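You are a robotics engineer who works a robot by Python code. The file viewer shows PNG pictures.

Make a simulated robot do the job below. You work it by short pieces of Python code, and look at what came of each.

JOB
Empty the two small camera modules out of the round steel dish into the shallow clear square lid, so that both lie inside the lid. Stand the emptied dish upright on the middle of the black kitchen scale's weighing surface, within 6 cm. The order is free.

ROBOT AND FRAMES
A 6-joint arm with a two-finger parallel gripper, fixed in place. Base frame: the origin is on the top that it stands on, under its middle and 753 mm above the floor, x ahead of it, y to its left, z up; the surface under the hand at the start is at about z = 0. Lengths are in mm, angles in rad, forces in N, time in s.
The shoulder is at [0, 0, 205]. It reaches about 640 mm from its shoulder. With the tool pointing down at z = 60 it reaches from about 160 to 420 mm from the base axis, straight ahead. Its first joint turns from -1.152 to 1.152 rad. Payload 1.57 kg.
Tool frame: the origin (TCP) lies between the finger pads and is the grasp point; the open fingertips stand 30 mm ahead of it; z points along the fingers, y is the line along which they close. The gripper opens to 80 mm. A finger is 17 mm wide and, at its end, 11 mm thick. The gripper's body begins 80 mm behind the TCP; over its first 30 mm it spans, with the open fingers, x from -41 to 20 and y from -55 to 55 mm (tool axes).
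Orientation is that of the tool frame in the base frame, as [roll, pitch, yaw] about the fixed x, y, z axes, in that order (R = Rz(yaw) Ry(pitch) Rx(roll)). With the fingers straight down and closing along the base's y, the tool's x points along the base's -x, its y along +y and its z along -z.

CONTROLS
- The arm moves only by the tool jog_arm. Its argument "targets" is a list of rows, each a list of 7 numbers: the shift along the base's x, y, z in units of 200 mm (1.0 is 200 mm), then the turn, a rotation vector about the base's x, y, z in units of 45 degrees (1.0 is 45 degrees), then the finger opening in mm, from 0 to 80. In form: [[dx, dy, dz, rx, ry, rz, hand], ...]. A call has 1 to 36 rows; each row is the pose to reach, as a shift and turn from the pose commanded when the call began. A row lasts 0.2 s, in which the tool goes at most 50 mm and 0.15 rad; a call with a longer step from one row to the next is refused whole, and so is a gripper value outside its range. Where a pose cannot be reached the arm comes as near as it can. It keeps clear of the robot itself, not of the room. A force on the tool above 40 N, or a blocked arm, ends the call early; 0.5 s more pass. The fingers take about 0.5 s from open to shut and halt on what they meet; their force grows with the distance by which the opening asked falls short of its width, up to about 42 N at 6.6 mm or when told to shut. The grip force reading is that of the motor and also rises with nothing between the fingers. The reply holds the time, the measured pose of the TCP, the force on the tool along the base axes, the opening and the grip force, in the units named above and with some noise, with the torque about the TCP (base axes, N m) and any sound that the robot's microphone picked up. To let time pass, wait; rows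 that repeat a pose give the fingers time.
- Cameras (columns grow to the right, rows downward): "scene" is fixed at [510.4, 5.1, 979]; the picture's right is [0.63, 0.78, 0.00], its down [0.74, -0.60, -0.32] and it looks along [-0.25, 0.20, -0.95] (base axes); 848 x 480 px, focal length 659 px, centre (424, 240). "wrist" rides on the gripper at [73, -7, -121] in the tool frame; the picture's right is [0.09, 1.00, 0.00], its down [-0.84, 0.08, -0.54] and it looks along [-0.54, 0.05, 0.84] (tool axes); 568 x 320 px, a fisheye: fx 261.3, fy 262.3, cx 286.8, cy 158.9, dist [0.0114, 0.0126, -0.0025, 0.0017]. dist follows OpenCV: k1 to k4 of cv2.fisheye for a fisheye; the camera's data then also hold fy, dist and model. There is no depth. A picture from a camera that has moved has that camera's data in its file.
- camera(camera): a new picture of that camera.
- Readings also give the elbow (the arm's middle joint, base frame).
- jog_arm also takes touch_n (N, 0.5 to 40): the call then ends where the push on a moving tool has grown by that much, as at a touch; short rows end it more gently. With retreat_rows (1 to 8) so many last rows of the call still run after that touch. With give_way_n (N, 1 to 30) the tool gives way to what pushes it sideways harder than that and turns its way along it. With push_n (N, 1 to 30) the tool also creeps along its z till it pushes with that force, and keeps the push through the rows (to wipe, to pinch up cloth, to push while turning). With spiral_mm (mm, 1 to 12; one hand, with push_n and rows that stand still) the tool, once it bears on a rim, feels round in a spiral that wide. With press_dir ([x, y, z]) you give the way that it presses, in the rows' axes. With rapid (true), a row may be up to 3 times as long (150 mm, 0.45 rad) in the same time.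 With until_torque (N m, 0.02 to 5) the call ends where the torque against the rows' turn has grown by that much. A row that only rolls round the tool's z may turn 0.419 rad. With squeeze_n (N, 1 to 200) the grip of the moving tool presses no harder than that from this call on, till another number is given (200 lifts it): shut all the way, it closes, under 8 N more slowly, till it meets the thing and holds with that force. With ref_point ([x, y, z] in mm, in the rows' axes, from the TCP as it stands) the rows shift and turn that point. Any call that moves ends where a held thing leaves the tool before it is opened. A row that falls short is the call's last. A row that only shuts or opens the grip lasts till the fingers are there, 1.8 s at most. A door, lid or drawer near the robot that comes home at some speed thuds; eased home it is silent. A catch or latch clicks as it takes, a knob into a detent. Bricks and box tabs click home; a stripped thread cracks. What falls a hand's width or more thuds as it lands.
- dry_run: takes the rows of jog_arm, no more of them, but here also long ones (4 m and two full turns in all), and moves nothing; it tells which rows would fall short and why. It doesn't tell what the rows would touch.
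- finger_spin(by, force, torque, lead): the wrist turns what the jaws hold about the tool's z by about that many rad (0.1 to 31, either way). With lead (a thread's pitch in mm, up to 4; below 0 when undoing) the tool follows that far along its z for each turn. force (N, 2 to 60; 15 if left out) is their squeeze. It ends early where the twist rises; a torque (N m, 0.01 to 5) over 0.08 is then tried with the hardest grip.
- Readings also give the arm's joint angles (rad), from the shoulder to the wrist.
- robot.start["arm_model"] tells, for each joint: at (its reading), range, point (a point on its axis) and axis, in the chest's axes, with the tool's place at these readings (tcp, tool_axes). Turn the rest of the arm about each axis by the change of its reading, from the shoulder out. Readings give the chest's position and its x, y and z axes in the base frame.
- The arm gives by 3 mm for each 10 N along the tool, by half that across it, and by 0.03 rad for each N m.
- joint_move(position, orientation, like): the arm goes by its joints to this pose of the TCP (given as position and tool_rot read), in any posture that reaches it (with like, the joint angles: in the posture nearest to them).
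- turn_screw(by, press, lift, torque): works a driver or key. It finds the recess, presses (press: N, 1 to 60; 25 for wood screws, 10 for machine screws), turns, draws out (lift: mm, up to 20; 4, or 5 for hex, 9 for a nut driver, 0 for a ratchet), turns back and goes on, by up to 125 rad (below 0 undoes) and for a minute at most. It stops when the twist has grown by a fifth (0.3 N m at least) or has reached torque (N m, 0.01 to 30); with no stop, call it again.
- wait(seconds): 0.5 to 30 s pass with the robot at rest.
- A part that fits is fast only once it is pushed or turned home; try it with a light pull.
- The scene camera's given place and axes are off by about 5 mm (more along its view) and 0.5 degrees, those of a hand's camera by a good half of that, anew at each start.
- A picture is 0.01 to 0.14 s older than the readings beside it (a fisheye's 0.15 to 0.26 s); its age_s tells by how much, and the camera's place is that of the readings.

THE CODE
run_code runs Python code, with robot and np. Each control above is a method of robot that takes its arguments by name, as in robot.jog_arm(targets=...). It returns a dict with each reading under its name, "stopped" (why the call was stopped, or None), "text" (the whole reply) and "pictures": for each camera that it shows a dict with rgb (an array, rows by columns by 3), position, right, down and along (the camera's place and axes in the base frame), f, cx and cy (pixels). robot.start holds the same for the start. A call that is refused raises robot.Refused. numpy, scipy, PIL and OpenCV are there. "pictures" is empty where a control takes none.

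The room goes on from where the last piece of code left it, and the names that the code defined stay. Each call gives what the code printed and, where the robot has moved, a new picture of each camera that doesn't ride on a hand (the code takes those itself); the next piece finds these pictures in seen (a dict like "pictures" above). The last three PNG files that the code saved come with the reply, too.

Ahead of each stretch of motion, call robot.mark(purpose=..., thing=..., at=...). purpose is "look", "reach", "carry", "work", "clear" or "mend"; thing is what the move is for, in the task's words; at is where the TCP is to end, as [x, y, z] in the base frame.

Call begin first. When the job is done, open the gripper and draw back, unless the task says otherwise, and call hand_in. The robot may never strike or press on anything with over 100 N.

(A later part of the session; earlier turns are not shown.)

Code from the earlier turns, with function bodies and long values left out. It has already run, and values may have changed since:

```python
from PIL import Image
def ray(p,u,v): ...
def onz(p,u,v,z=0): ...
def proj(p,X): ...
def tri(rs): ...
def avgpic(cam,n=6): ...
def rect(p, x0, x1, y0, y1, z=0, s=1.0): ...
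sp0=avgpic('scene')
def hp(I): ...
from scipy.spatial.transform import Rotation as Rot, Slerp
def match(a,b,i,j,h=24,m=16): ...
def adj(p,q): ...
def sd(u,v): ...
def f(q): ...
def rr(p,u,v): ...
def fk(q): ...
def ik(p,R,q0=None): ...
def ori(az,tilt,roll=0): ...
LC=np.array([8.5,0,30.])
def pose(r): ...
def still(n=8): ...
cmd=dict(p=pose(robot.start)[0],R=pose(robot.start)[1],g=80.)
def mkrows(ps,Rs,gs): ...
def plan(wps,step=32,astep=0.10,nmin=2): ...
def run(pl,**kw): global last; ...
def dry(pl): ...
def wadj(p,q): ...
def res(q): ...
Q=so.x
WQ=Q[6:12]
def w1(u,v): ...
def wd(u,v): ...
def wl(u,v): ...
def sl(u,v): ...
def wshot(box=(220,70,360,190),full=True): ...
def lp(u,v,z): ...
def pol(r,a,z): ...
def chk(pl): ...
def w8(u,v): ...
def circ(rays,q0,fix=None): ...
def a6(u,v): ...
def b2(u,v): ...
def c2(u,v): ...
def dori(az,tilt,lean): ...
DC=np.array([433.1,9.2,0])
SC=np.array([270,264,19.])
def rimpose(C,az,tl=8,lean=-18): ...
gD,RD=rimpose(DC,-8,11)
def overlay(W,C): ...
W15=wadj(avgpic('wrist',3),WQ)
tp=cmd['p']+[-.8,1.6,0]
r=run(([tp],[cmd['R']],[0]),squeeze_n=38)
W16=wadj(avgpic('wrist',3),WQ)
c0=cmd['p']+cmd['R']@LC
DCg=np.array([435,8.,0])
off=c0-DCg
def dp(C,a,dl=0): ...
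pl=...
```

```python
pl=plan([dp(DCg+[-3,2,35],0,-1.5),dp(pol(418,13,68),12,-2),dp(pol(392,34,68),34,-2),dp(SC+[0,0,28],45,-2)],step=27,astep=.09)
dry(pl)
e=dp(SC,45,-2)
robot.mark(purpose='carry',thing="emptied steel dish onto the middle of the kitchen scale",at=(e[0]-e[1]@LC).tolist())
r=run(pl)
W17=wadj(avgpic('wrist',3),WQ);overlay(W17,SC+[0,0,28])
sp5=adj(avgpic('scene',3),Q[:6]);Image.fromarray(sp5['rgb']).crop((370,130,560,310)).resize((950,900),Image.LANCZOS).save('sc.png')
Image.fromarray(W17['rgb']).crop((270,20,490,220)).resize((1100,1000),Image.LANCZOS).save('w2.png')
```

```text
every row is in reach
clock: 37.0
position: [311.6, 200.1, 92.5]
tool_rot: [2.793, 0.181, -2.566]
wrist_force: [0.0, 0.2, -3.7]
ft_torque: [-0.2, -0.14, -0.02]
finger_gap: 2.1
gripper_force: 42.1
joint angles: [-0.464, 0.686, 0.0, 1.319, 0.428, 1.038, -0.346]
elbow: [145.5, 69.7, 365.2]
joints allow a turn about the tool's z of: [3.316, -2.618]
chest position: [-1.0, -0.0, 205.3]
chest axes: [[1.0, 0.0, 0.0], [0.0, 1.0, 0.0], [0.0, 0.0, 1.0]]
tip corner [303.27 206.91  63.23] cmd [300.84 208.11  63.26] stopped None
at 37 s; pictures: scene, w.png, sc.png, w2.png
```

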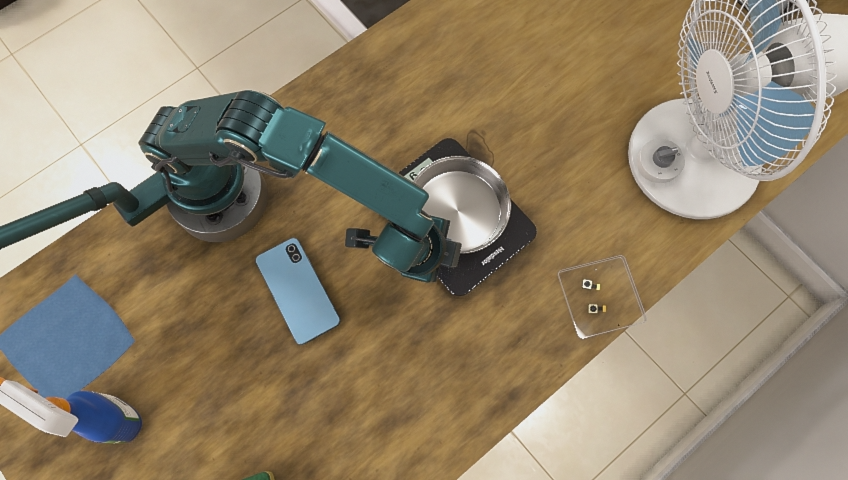

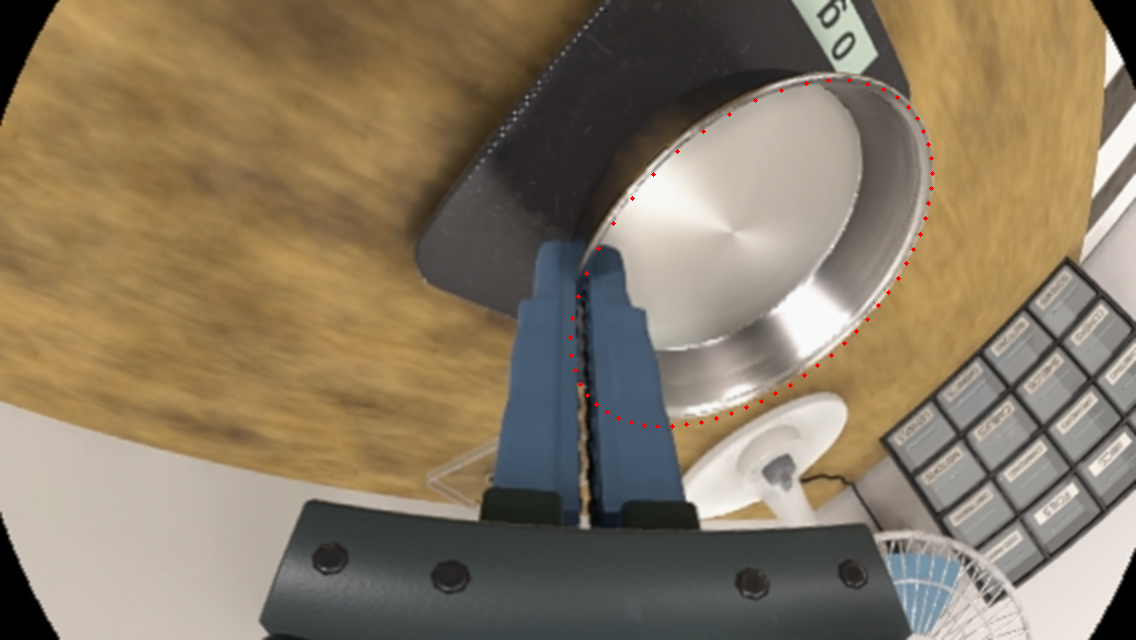

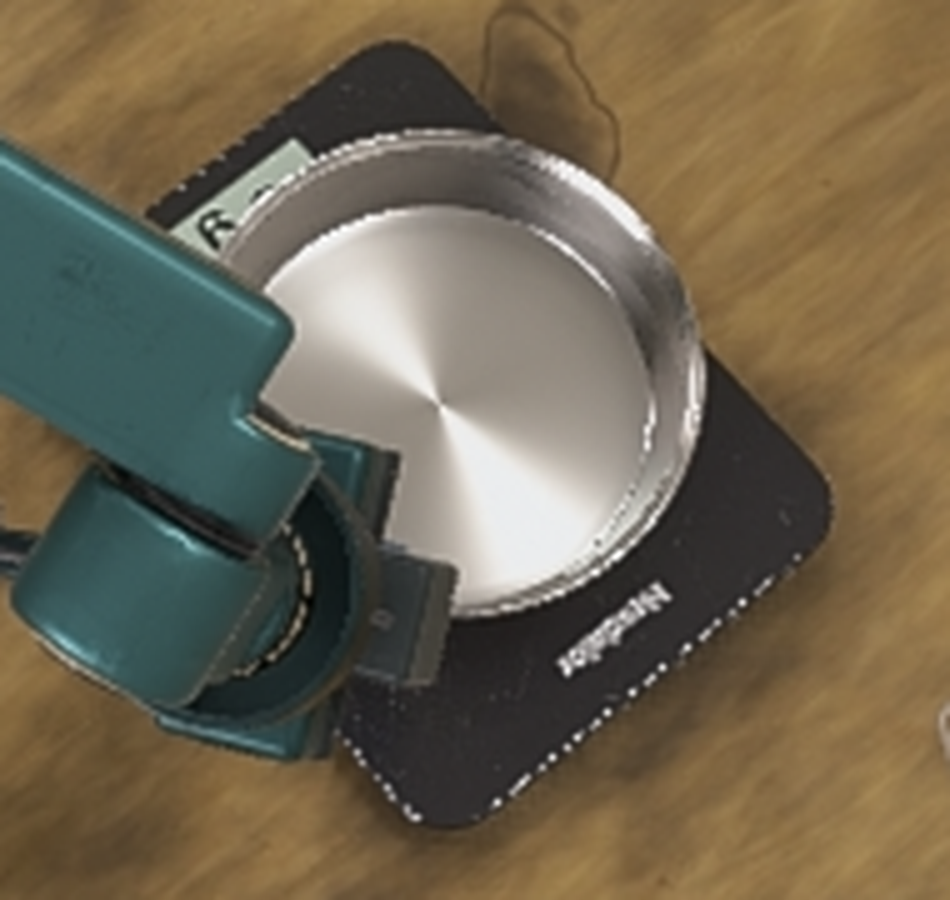

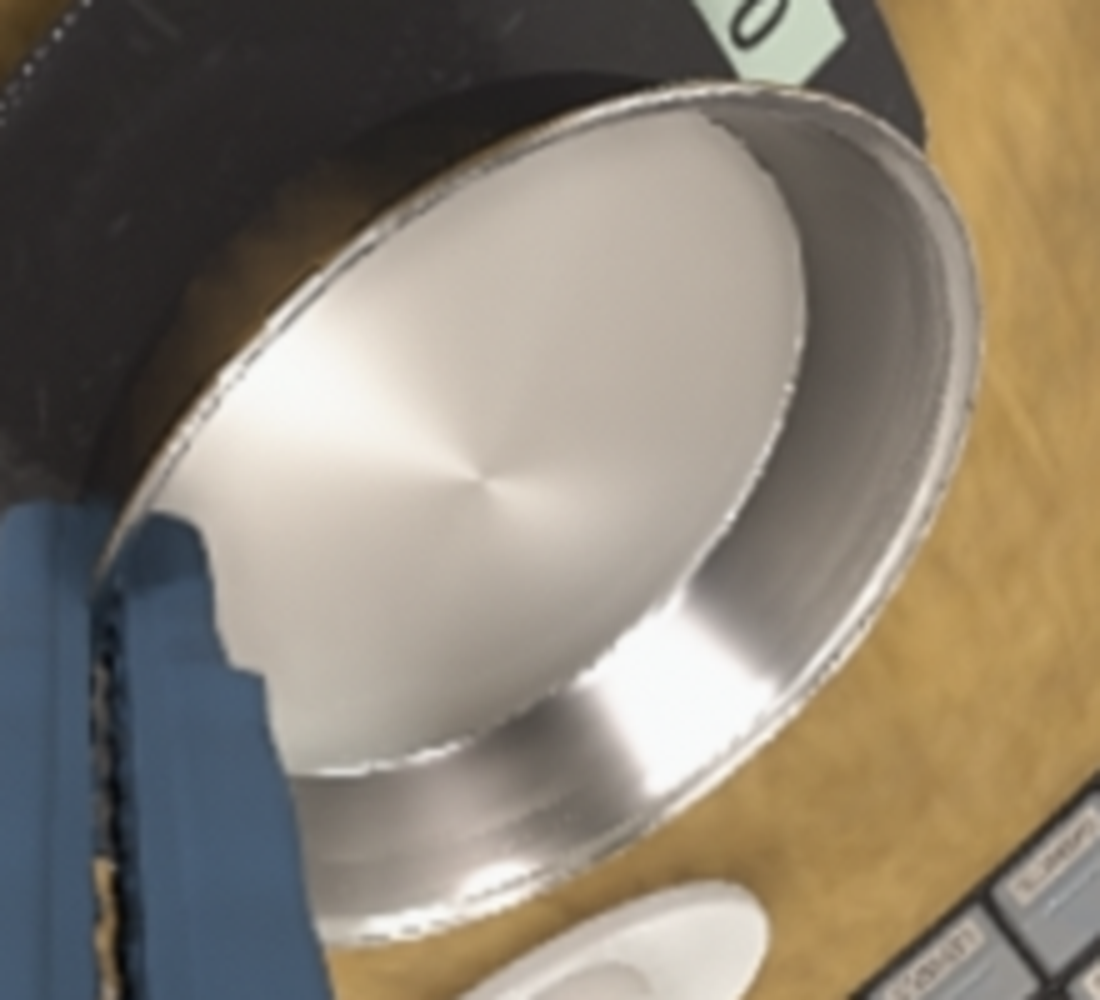

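```python
pl=plan([dp(SC+[1,0,-1],45,-1.2)],step=7)
robot.mark(purpose='carry',thing="emptied steel dish onto the middle of the kitchen scale",at=pl[0][-1].tolist())
r=run(pl,touch_n=4)
W18=wadj(avgpic('wrist',3),WQ);overlay(W18,SC)
```

```text
clock: 39.2
position: [311.7, 199.8, 64.9]
tool_rot: [2.8, 0.18, -2.564]
wrist_force: [0.6, 0.4, -1.9]
ft_torque: [-0.14, -0.09, 0.01]
finger_gap: 2.1
gripper_force: 42.5
joint angles: [-0.468, 0.742, 0.0, 1.36, 0.447, 0.949, -0.387]
elbow: [153.7, 77.6, 356.6]
joints allow a turn about the tool's z of: [3.316, -2.618]
chest position: [-1.0, -0.0, 205.3]
chest axes: [[1.0, 0.0, 0.0], [0.0, 1.0, 0.0], [0.0, 0.0, 1.0]]
stopped in row 7: the force on the tool changed by as much as was asked; the commanded pose now lies on the row's line, as far along as the tool got
tip corner [303.45 206.42  35.57] cmd [303.45 206.42  35.57] stopped stopped in row 7: the force on the tool changed by as much as was asked; the commanded pose now lies on the row's line, as far along as the tool got
at 39 s; pictures: scene, w.png
```

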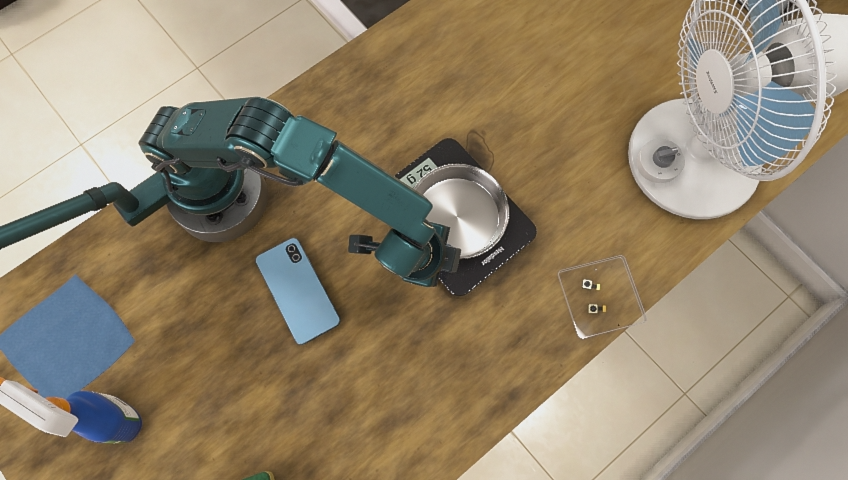

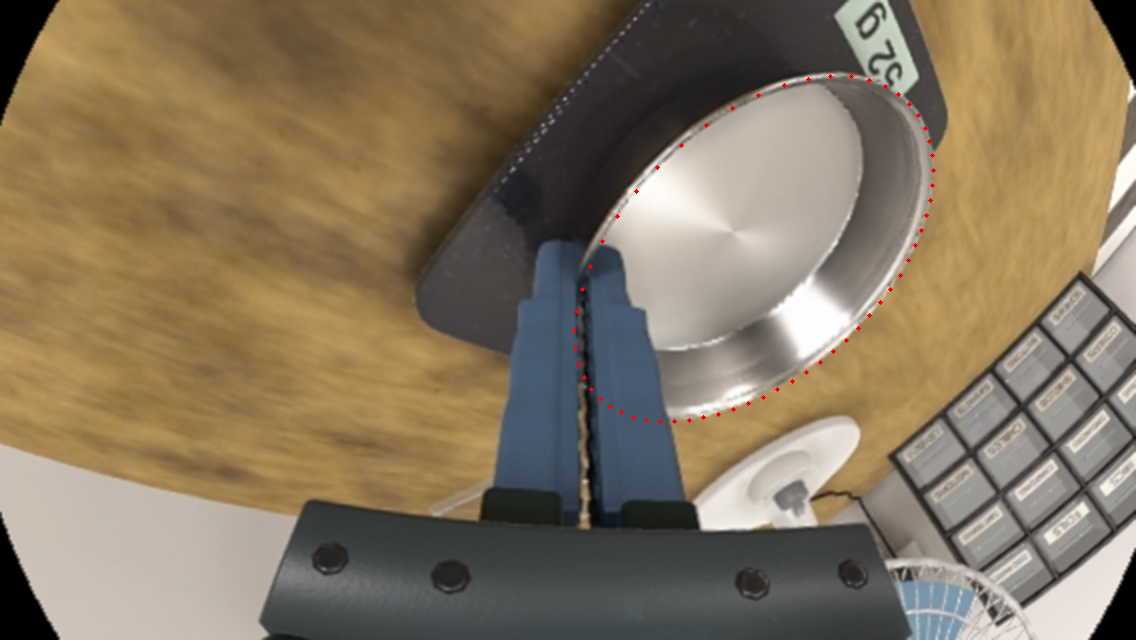

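```python
c0=cmd['p']+cmd['R']@LC;Rn=cmd['R'].copy()
Re=dori(22,8,-6);ce=np.array([318,120,150.])
robot.mark(purpose='clear',thing='steel dish, standing on the kitchen scale',at=(ce-Re@LC).tolist())
r=run(([cmd['p']+[0,0,-.4]],[cmd['R']],[28]))
assert r['finger_gap']>20
pl=plan([(c0-Rn[:,2]*50,Rn,28),(ce,Re,60)],step=28)
dry(pl)
r=run(pl)
W19=wadj(avgpic('wrist',3),WQ);overlay(W19,SC)
sp6=adj(avgpic('scene',4),Q[:6])
Image.fromarray(rect(sp6,120,600,150,460,19,2.2)).save('sc.png')
Image.fromarray(np.abs(sp6['rgb'].astype(int)-sp0['rgb']).clip(0,85).astype(np.uint8)*3).save('diff.png')
```

```text
clock: 39.8
position: [311.1, 200.8, 63.8]
tool_rot: [2.8, 0.182, -2.564]
wrist_force: [-0.4, -0.3, 0.0]
ft_torque: [0.01, 0.01, 0.04]
finger_gap: 28.3
gripper_force: 0.0
joint angles: [-0.468, 0.744, 0.0, 1.358, 0.447, 0.948, -0.387]
elbow: [154.2, 77.1, 356.0]
joints allow a turn about the tool's z of: [3.316, -2.618]
chest position: [-1.0, -0.0, 205.3]
chest axes: [[1.0, 0.0, 0.0], [0.0, 1.0, 0.0], [0.0, 0.0, 1.0]]
tip corner [302.9  207.45  34.46] cmd [303.45 206.42  35.17] stopped None
every row is in reach
clock: 41.8
position: [322.1, 118.8, 180.8]
tool_rot: [3.033, 0.14, -2.773]
wrist_force: [0.1, 0.0, 0.1]
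ft_torque: [0.0, -0.01, -0.01]
finger_gap: 59.9
gripper_force: 0.1
joint angles: [-0.407, 0.442, 0.0, 1.272, 0.106, 1.286, 0.009]
elbow: [109.7, 46.2, 401.4]
joints allow a turn about the tool's z of: [2.967, -2.967]
chest position: [-1.0, -0.0, 205.3]
chest axes: [[1.0, 0.0, 0.0], [0.0, 1.0, 0.0], [0.0, 0.0, 1.0]]
tip corner [316.96 120.3  150.08] cmd [318. 120. 150.] stopped None
at 42 s; pictures: scene, w.png, sc.png, diff.png
```

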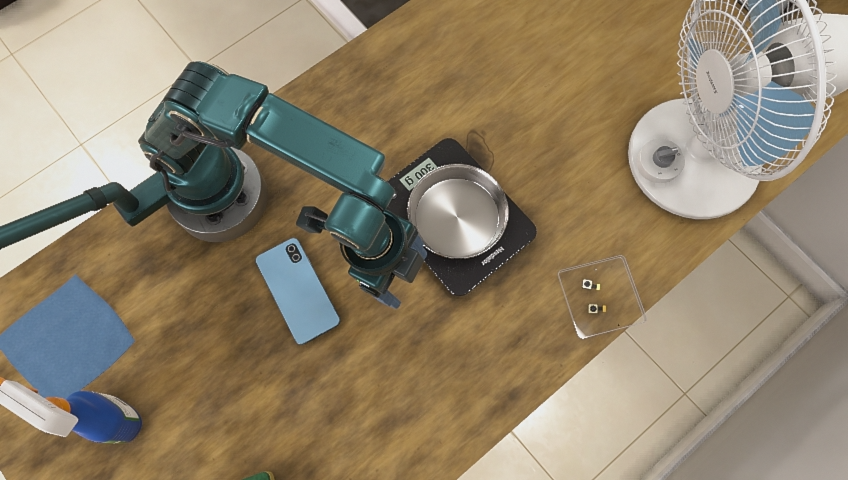

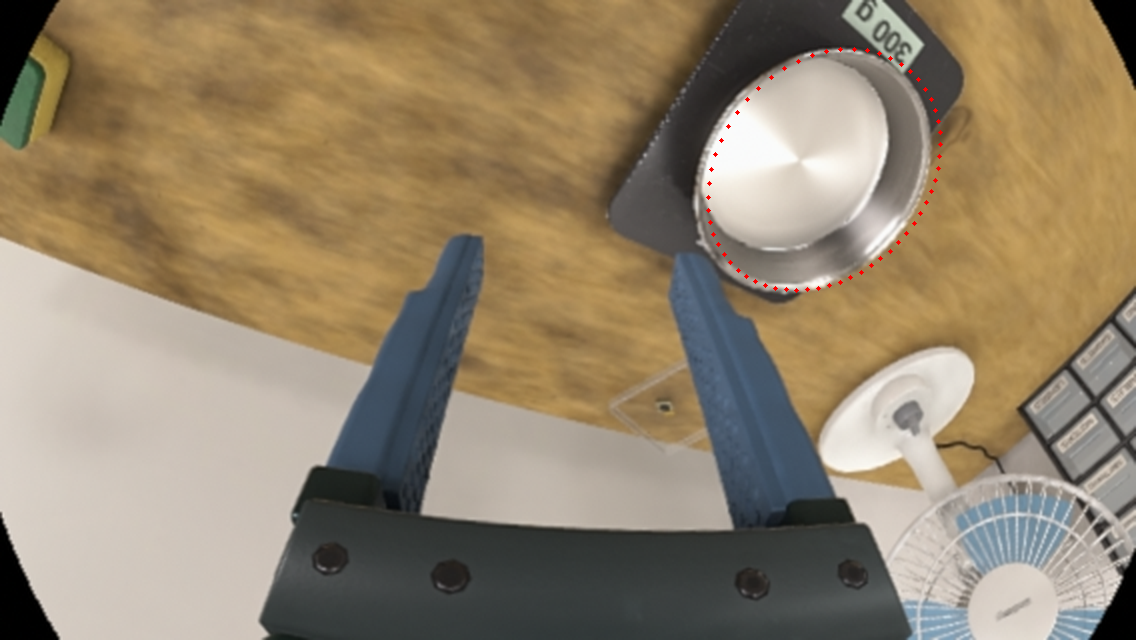

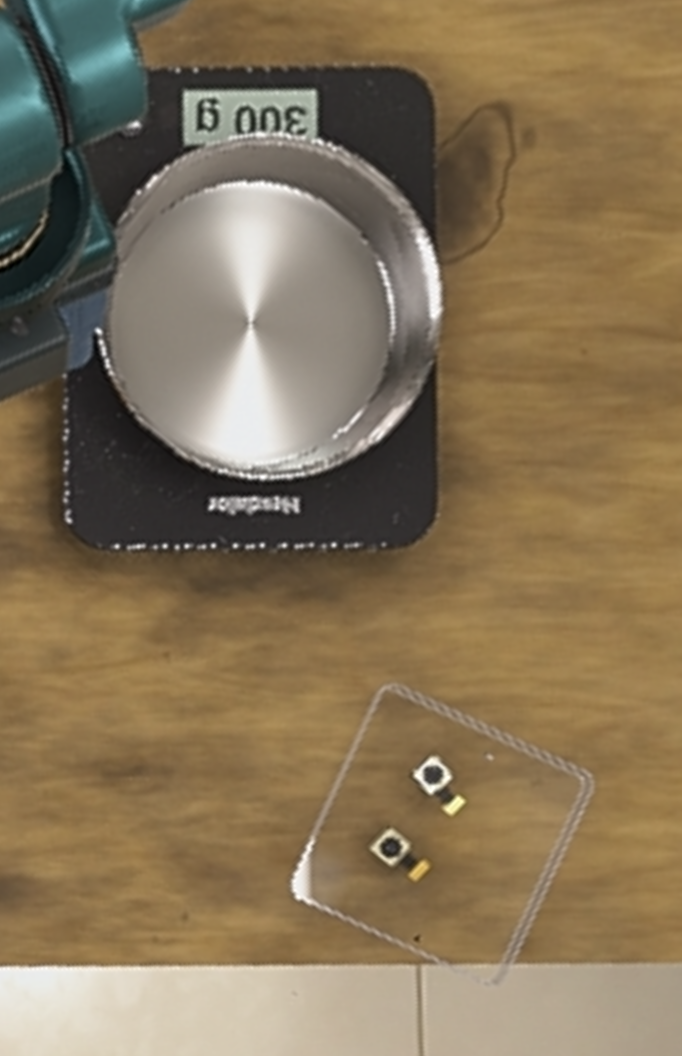

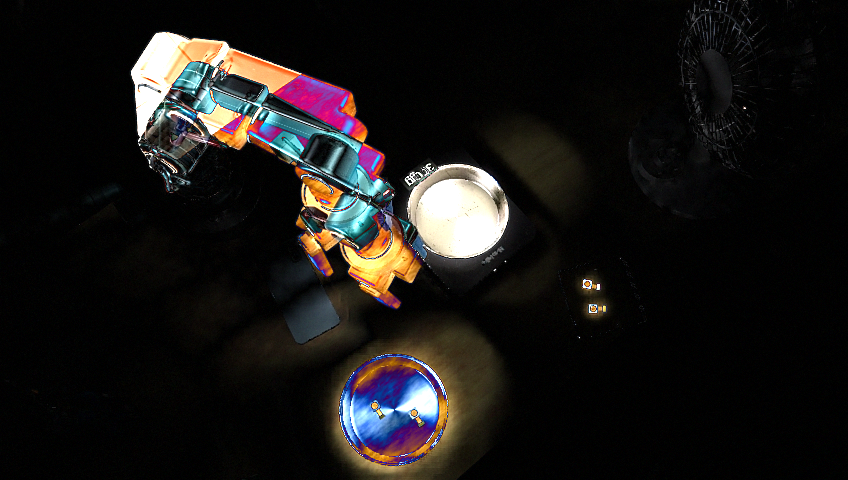

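Request:
hand_in()

```text
Handed in.
```

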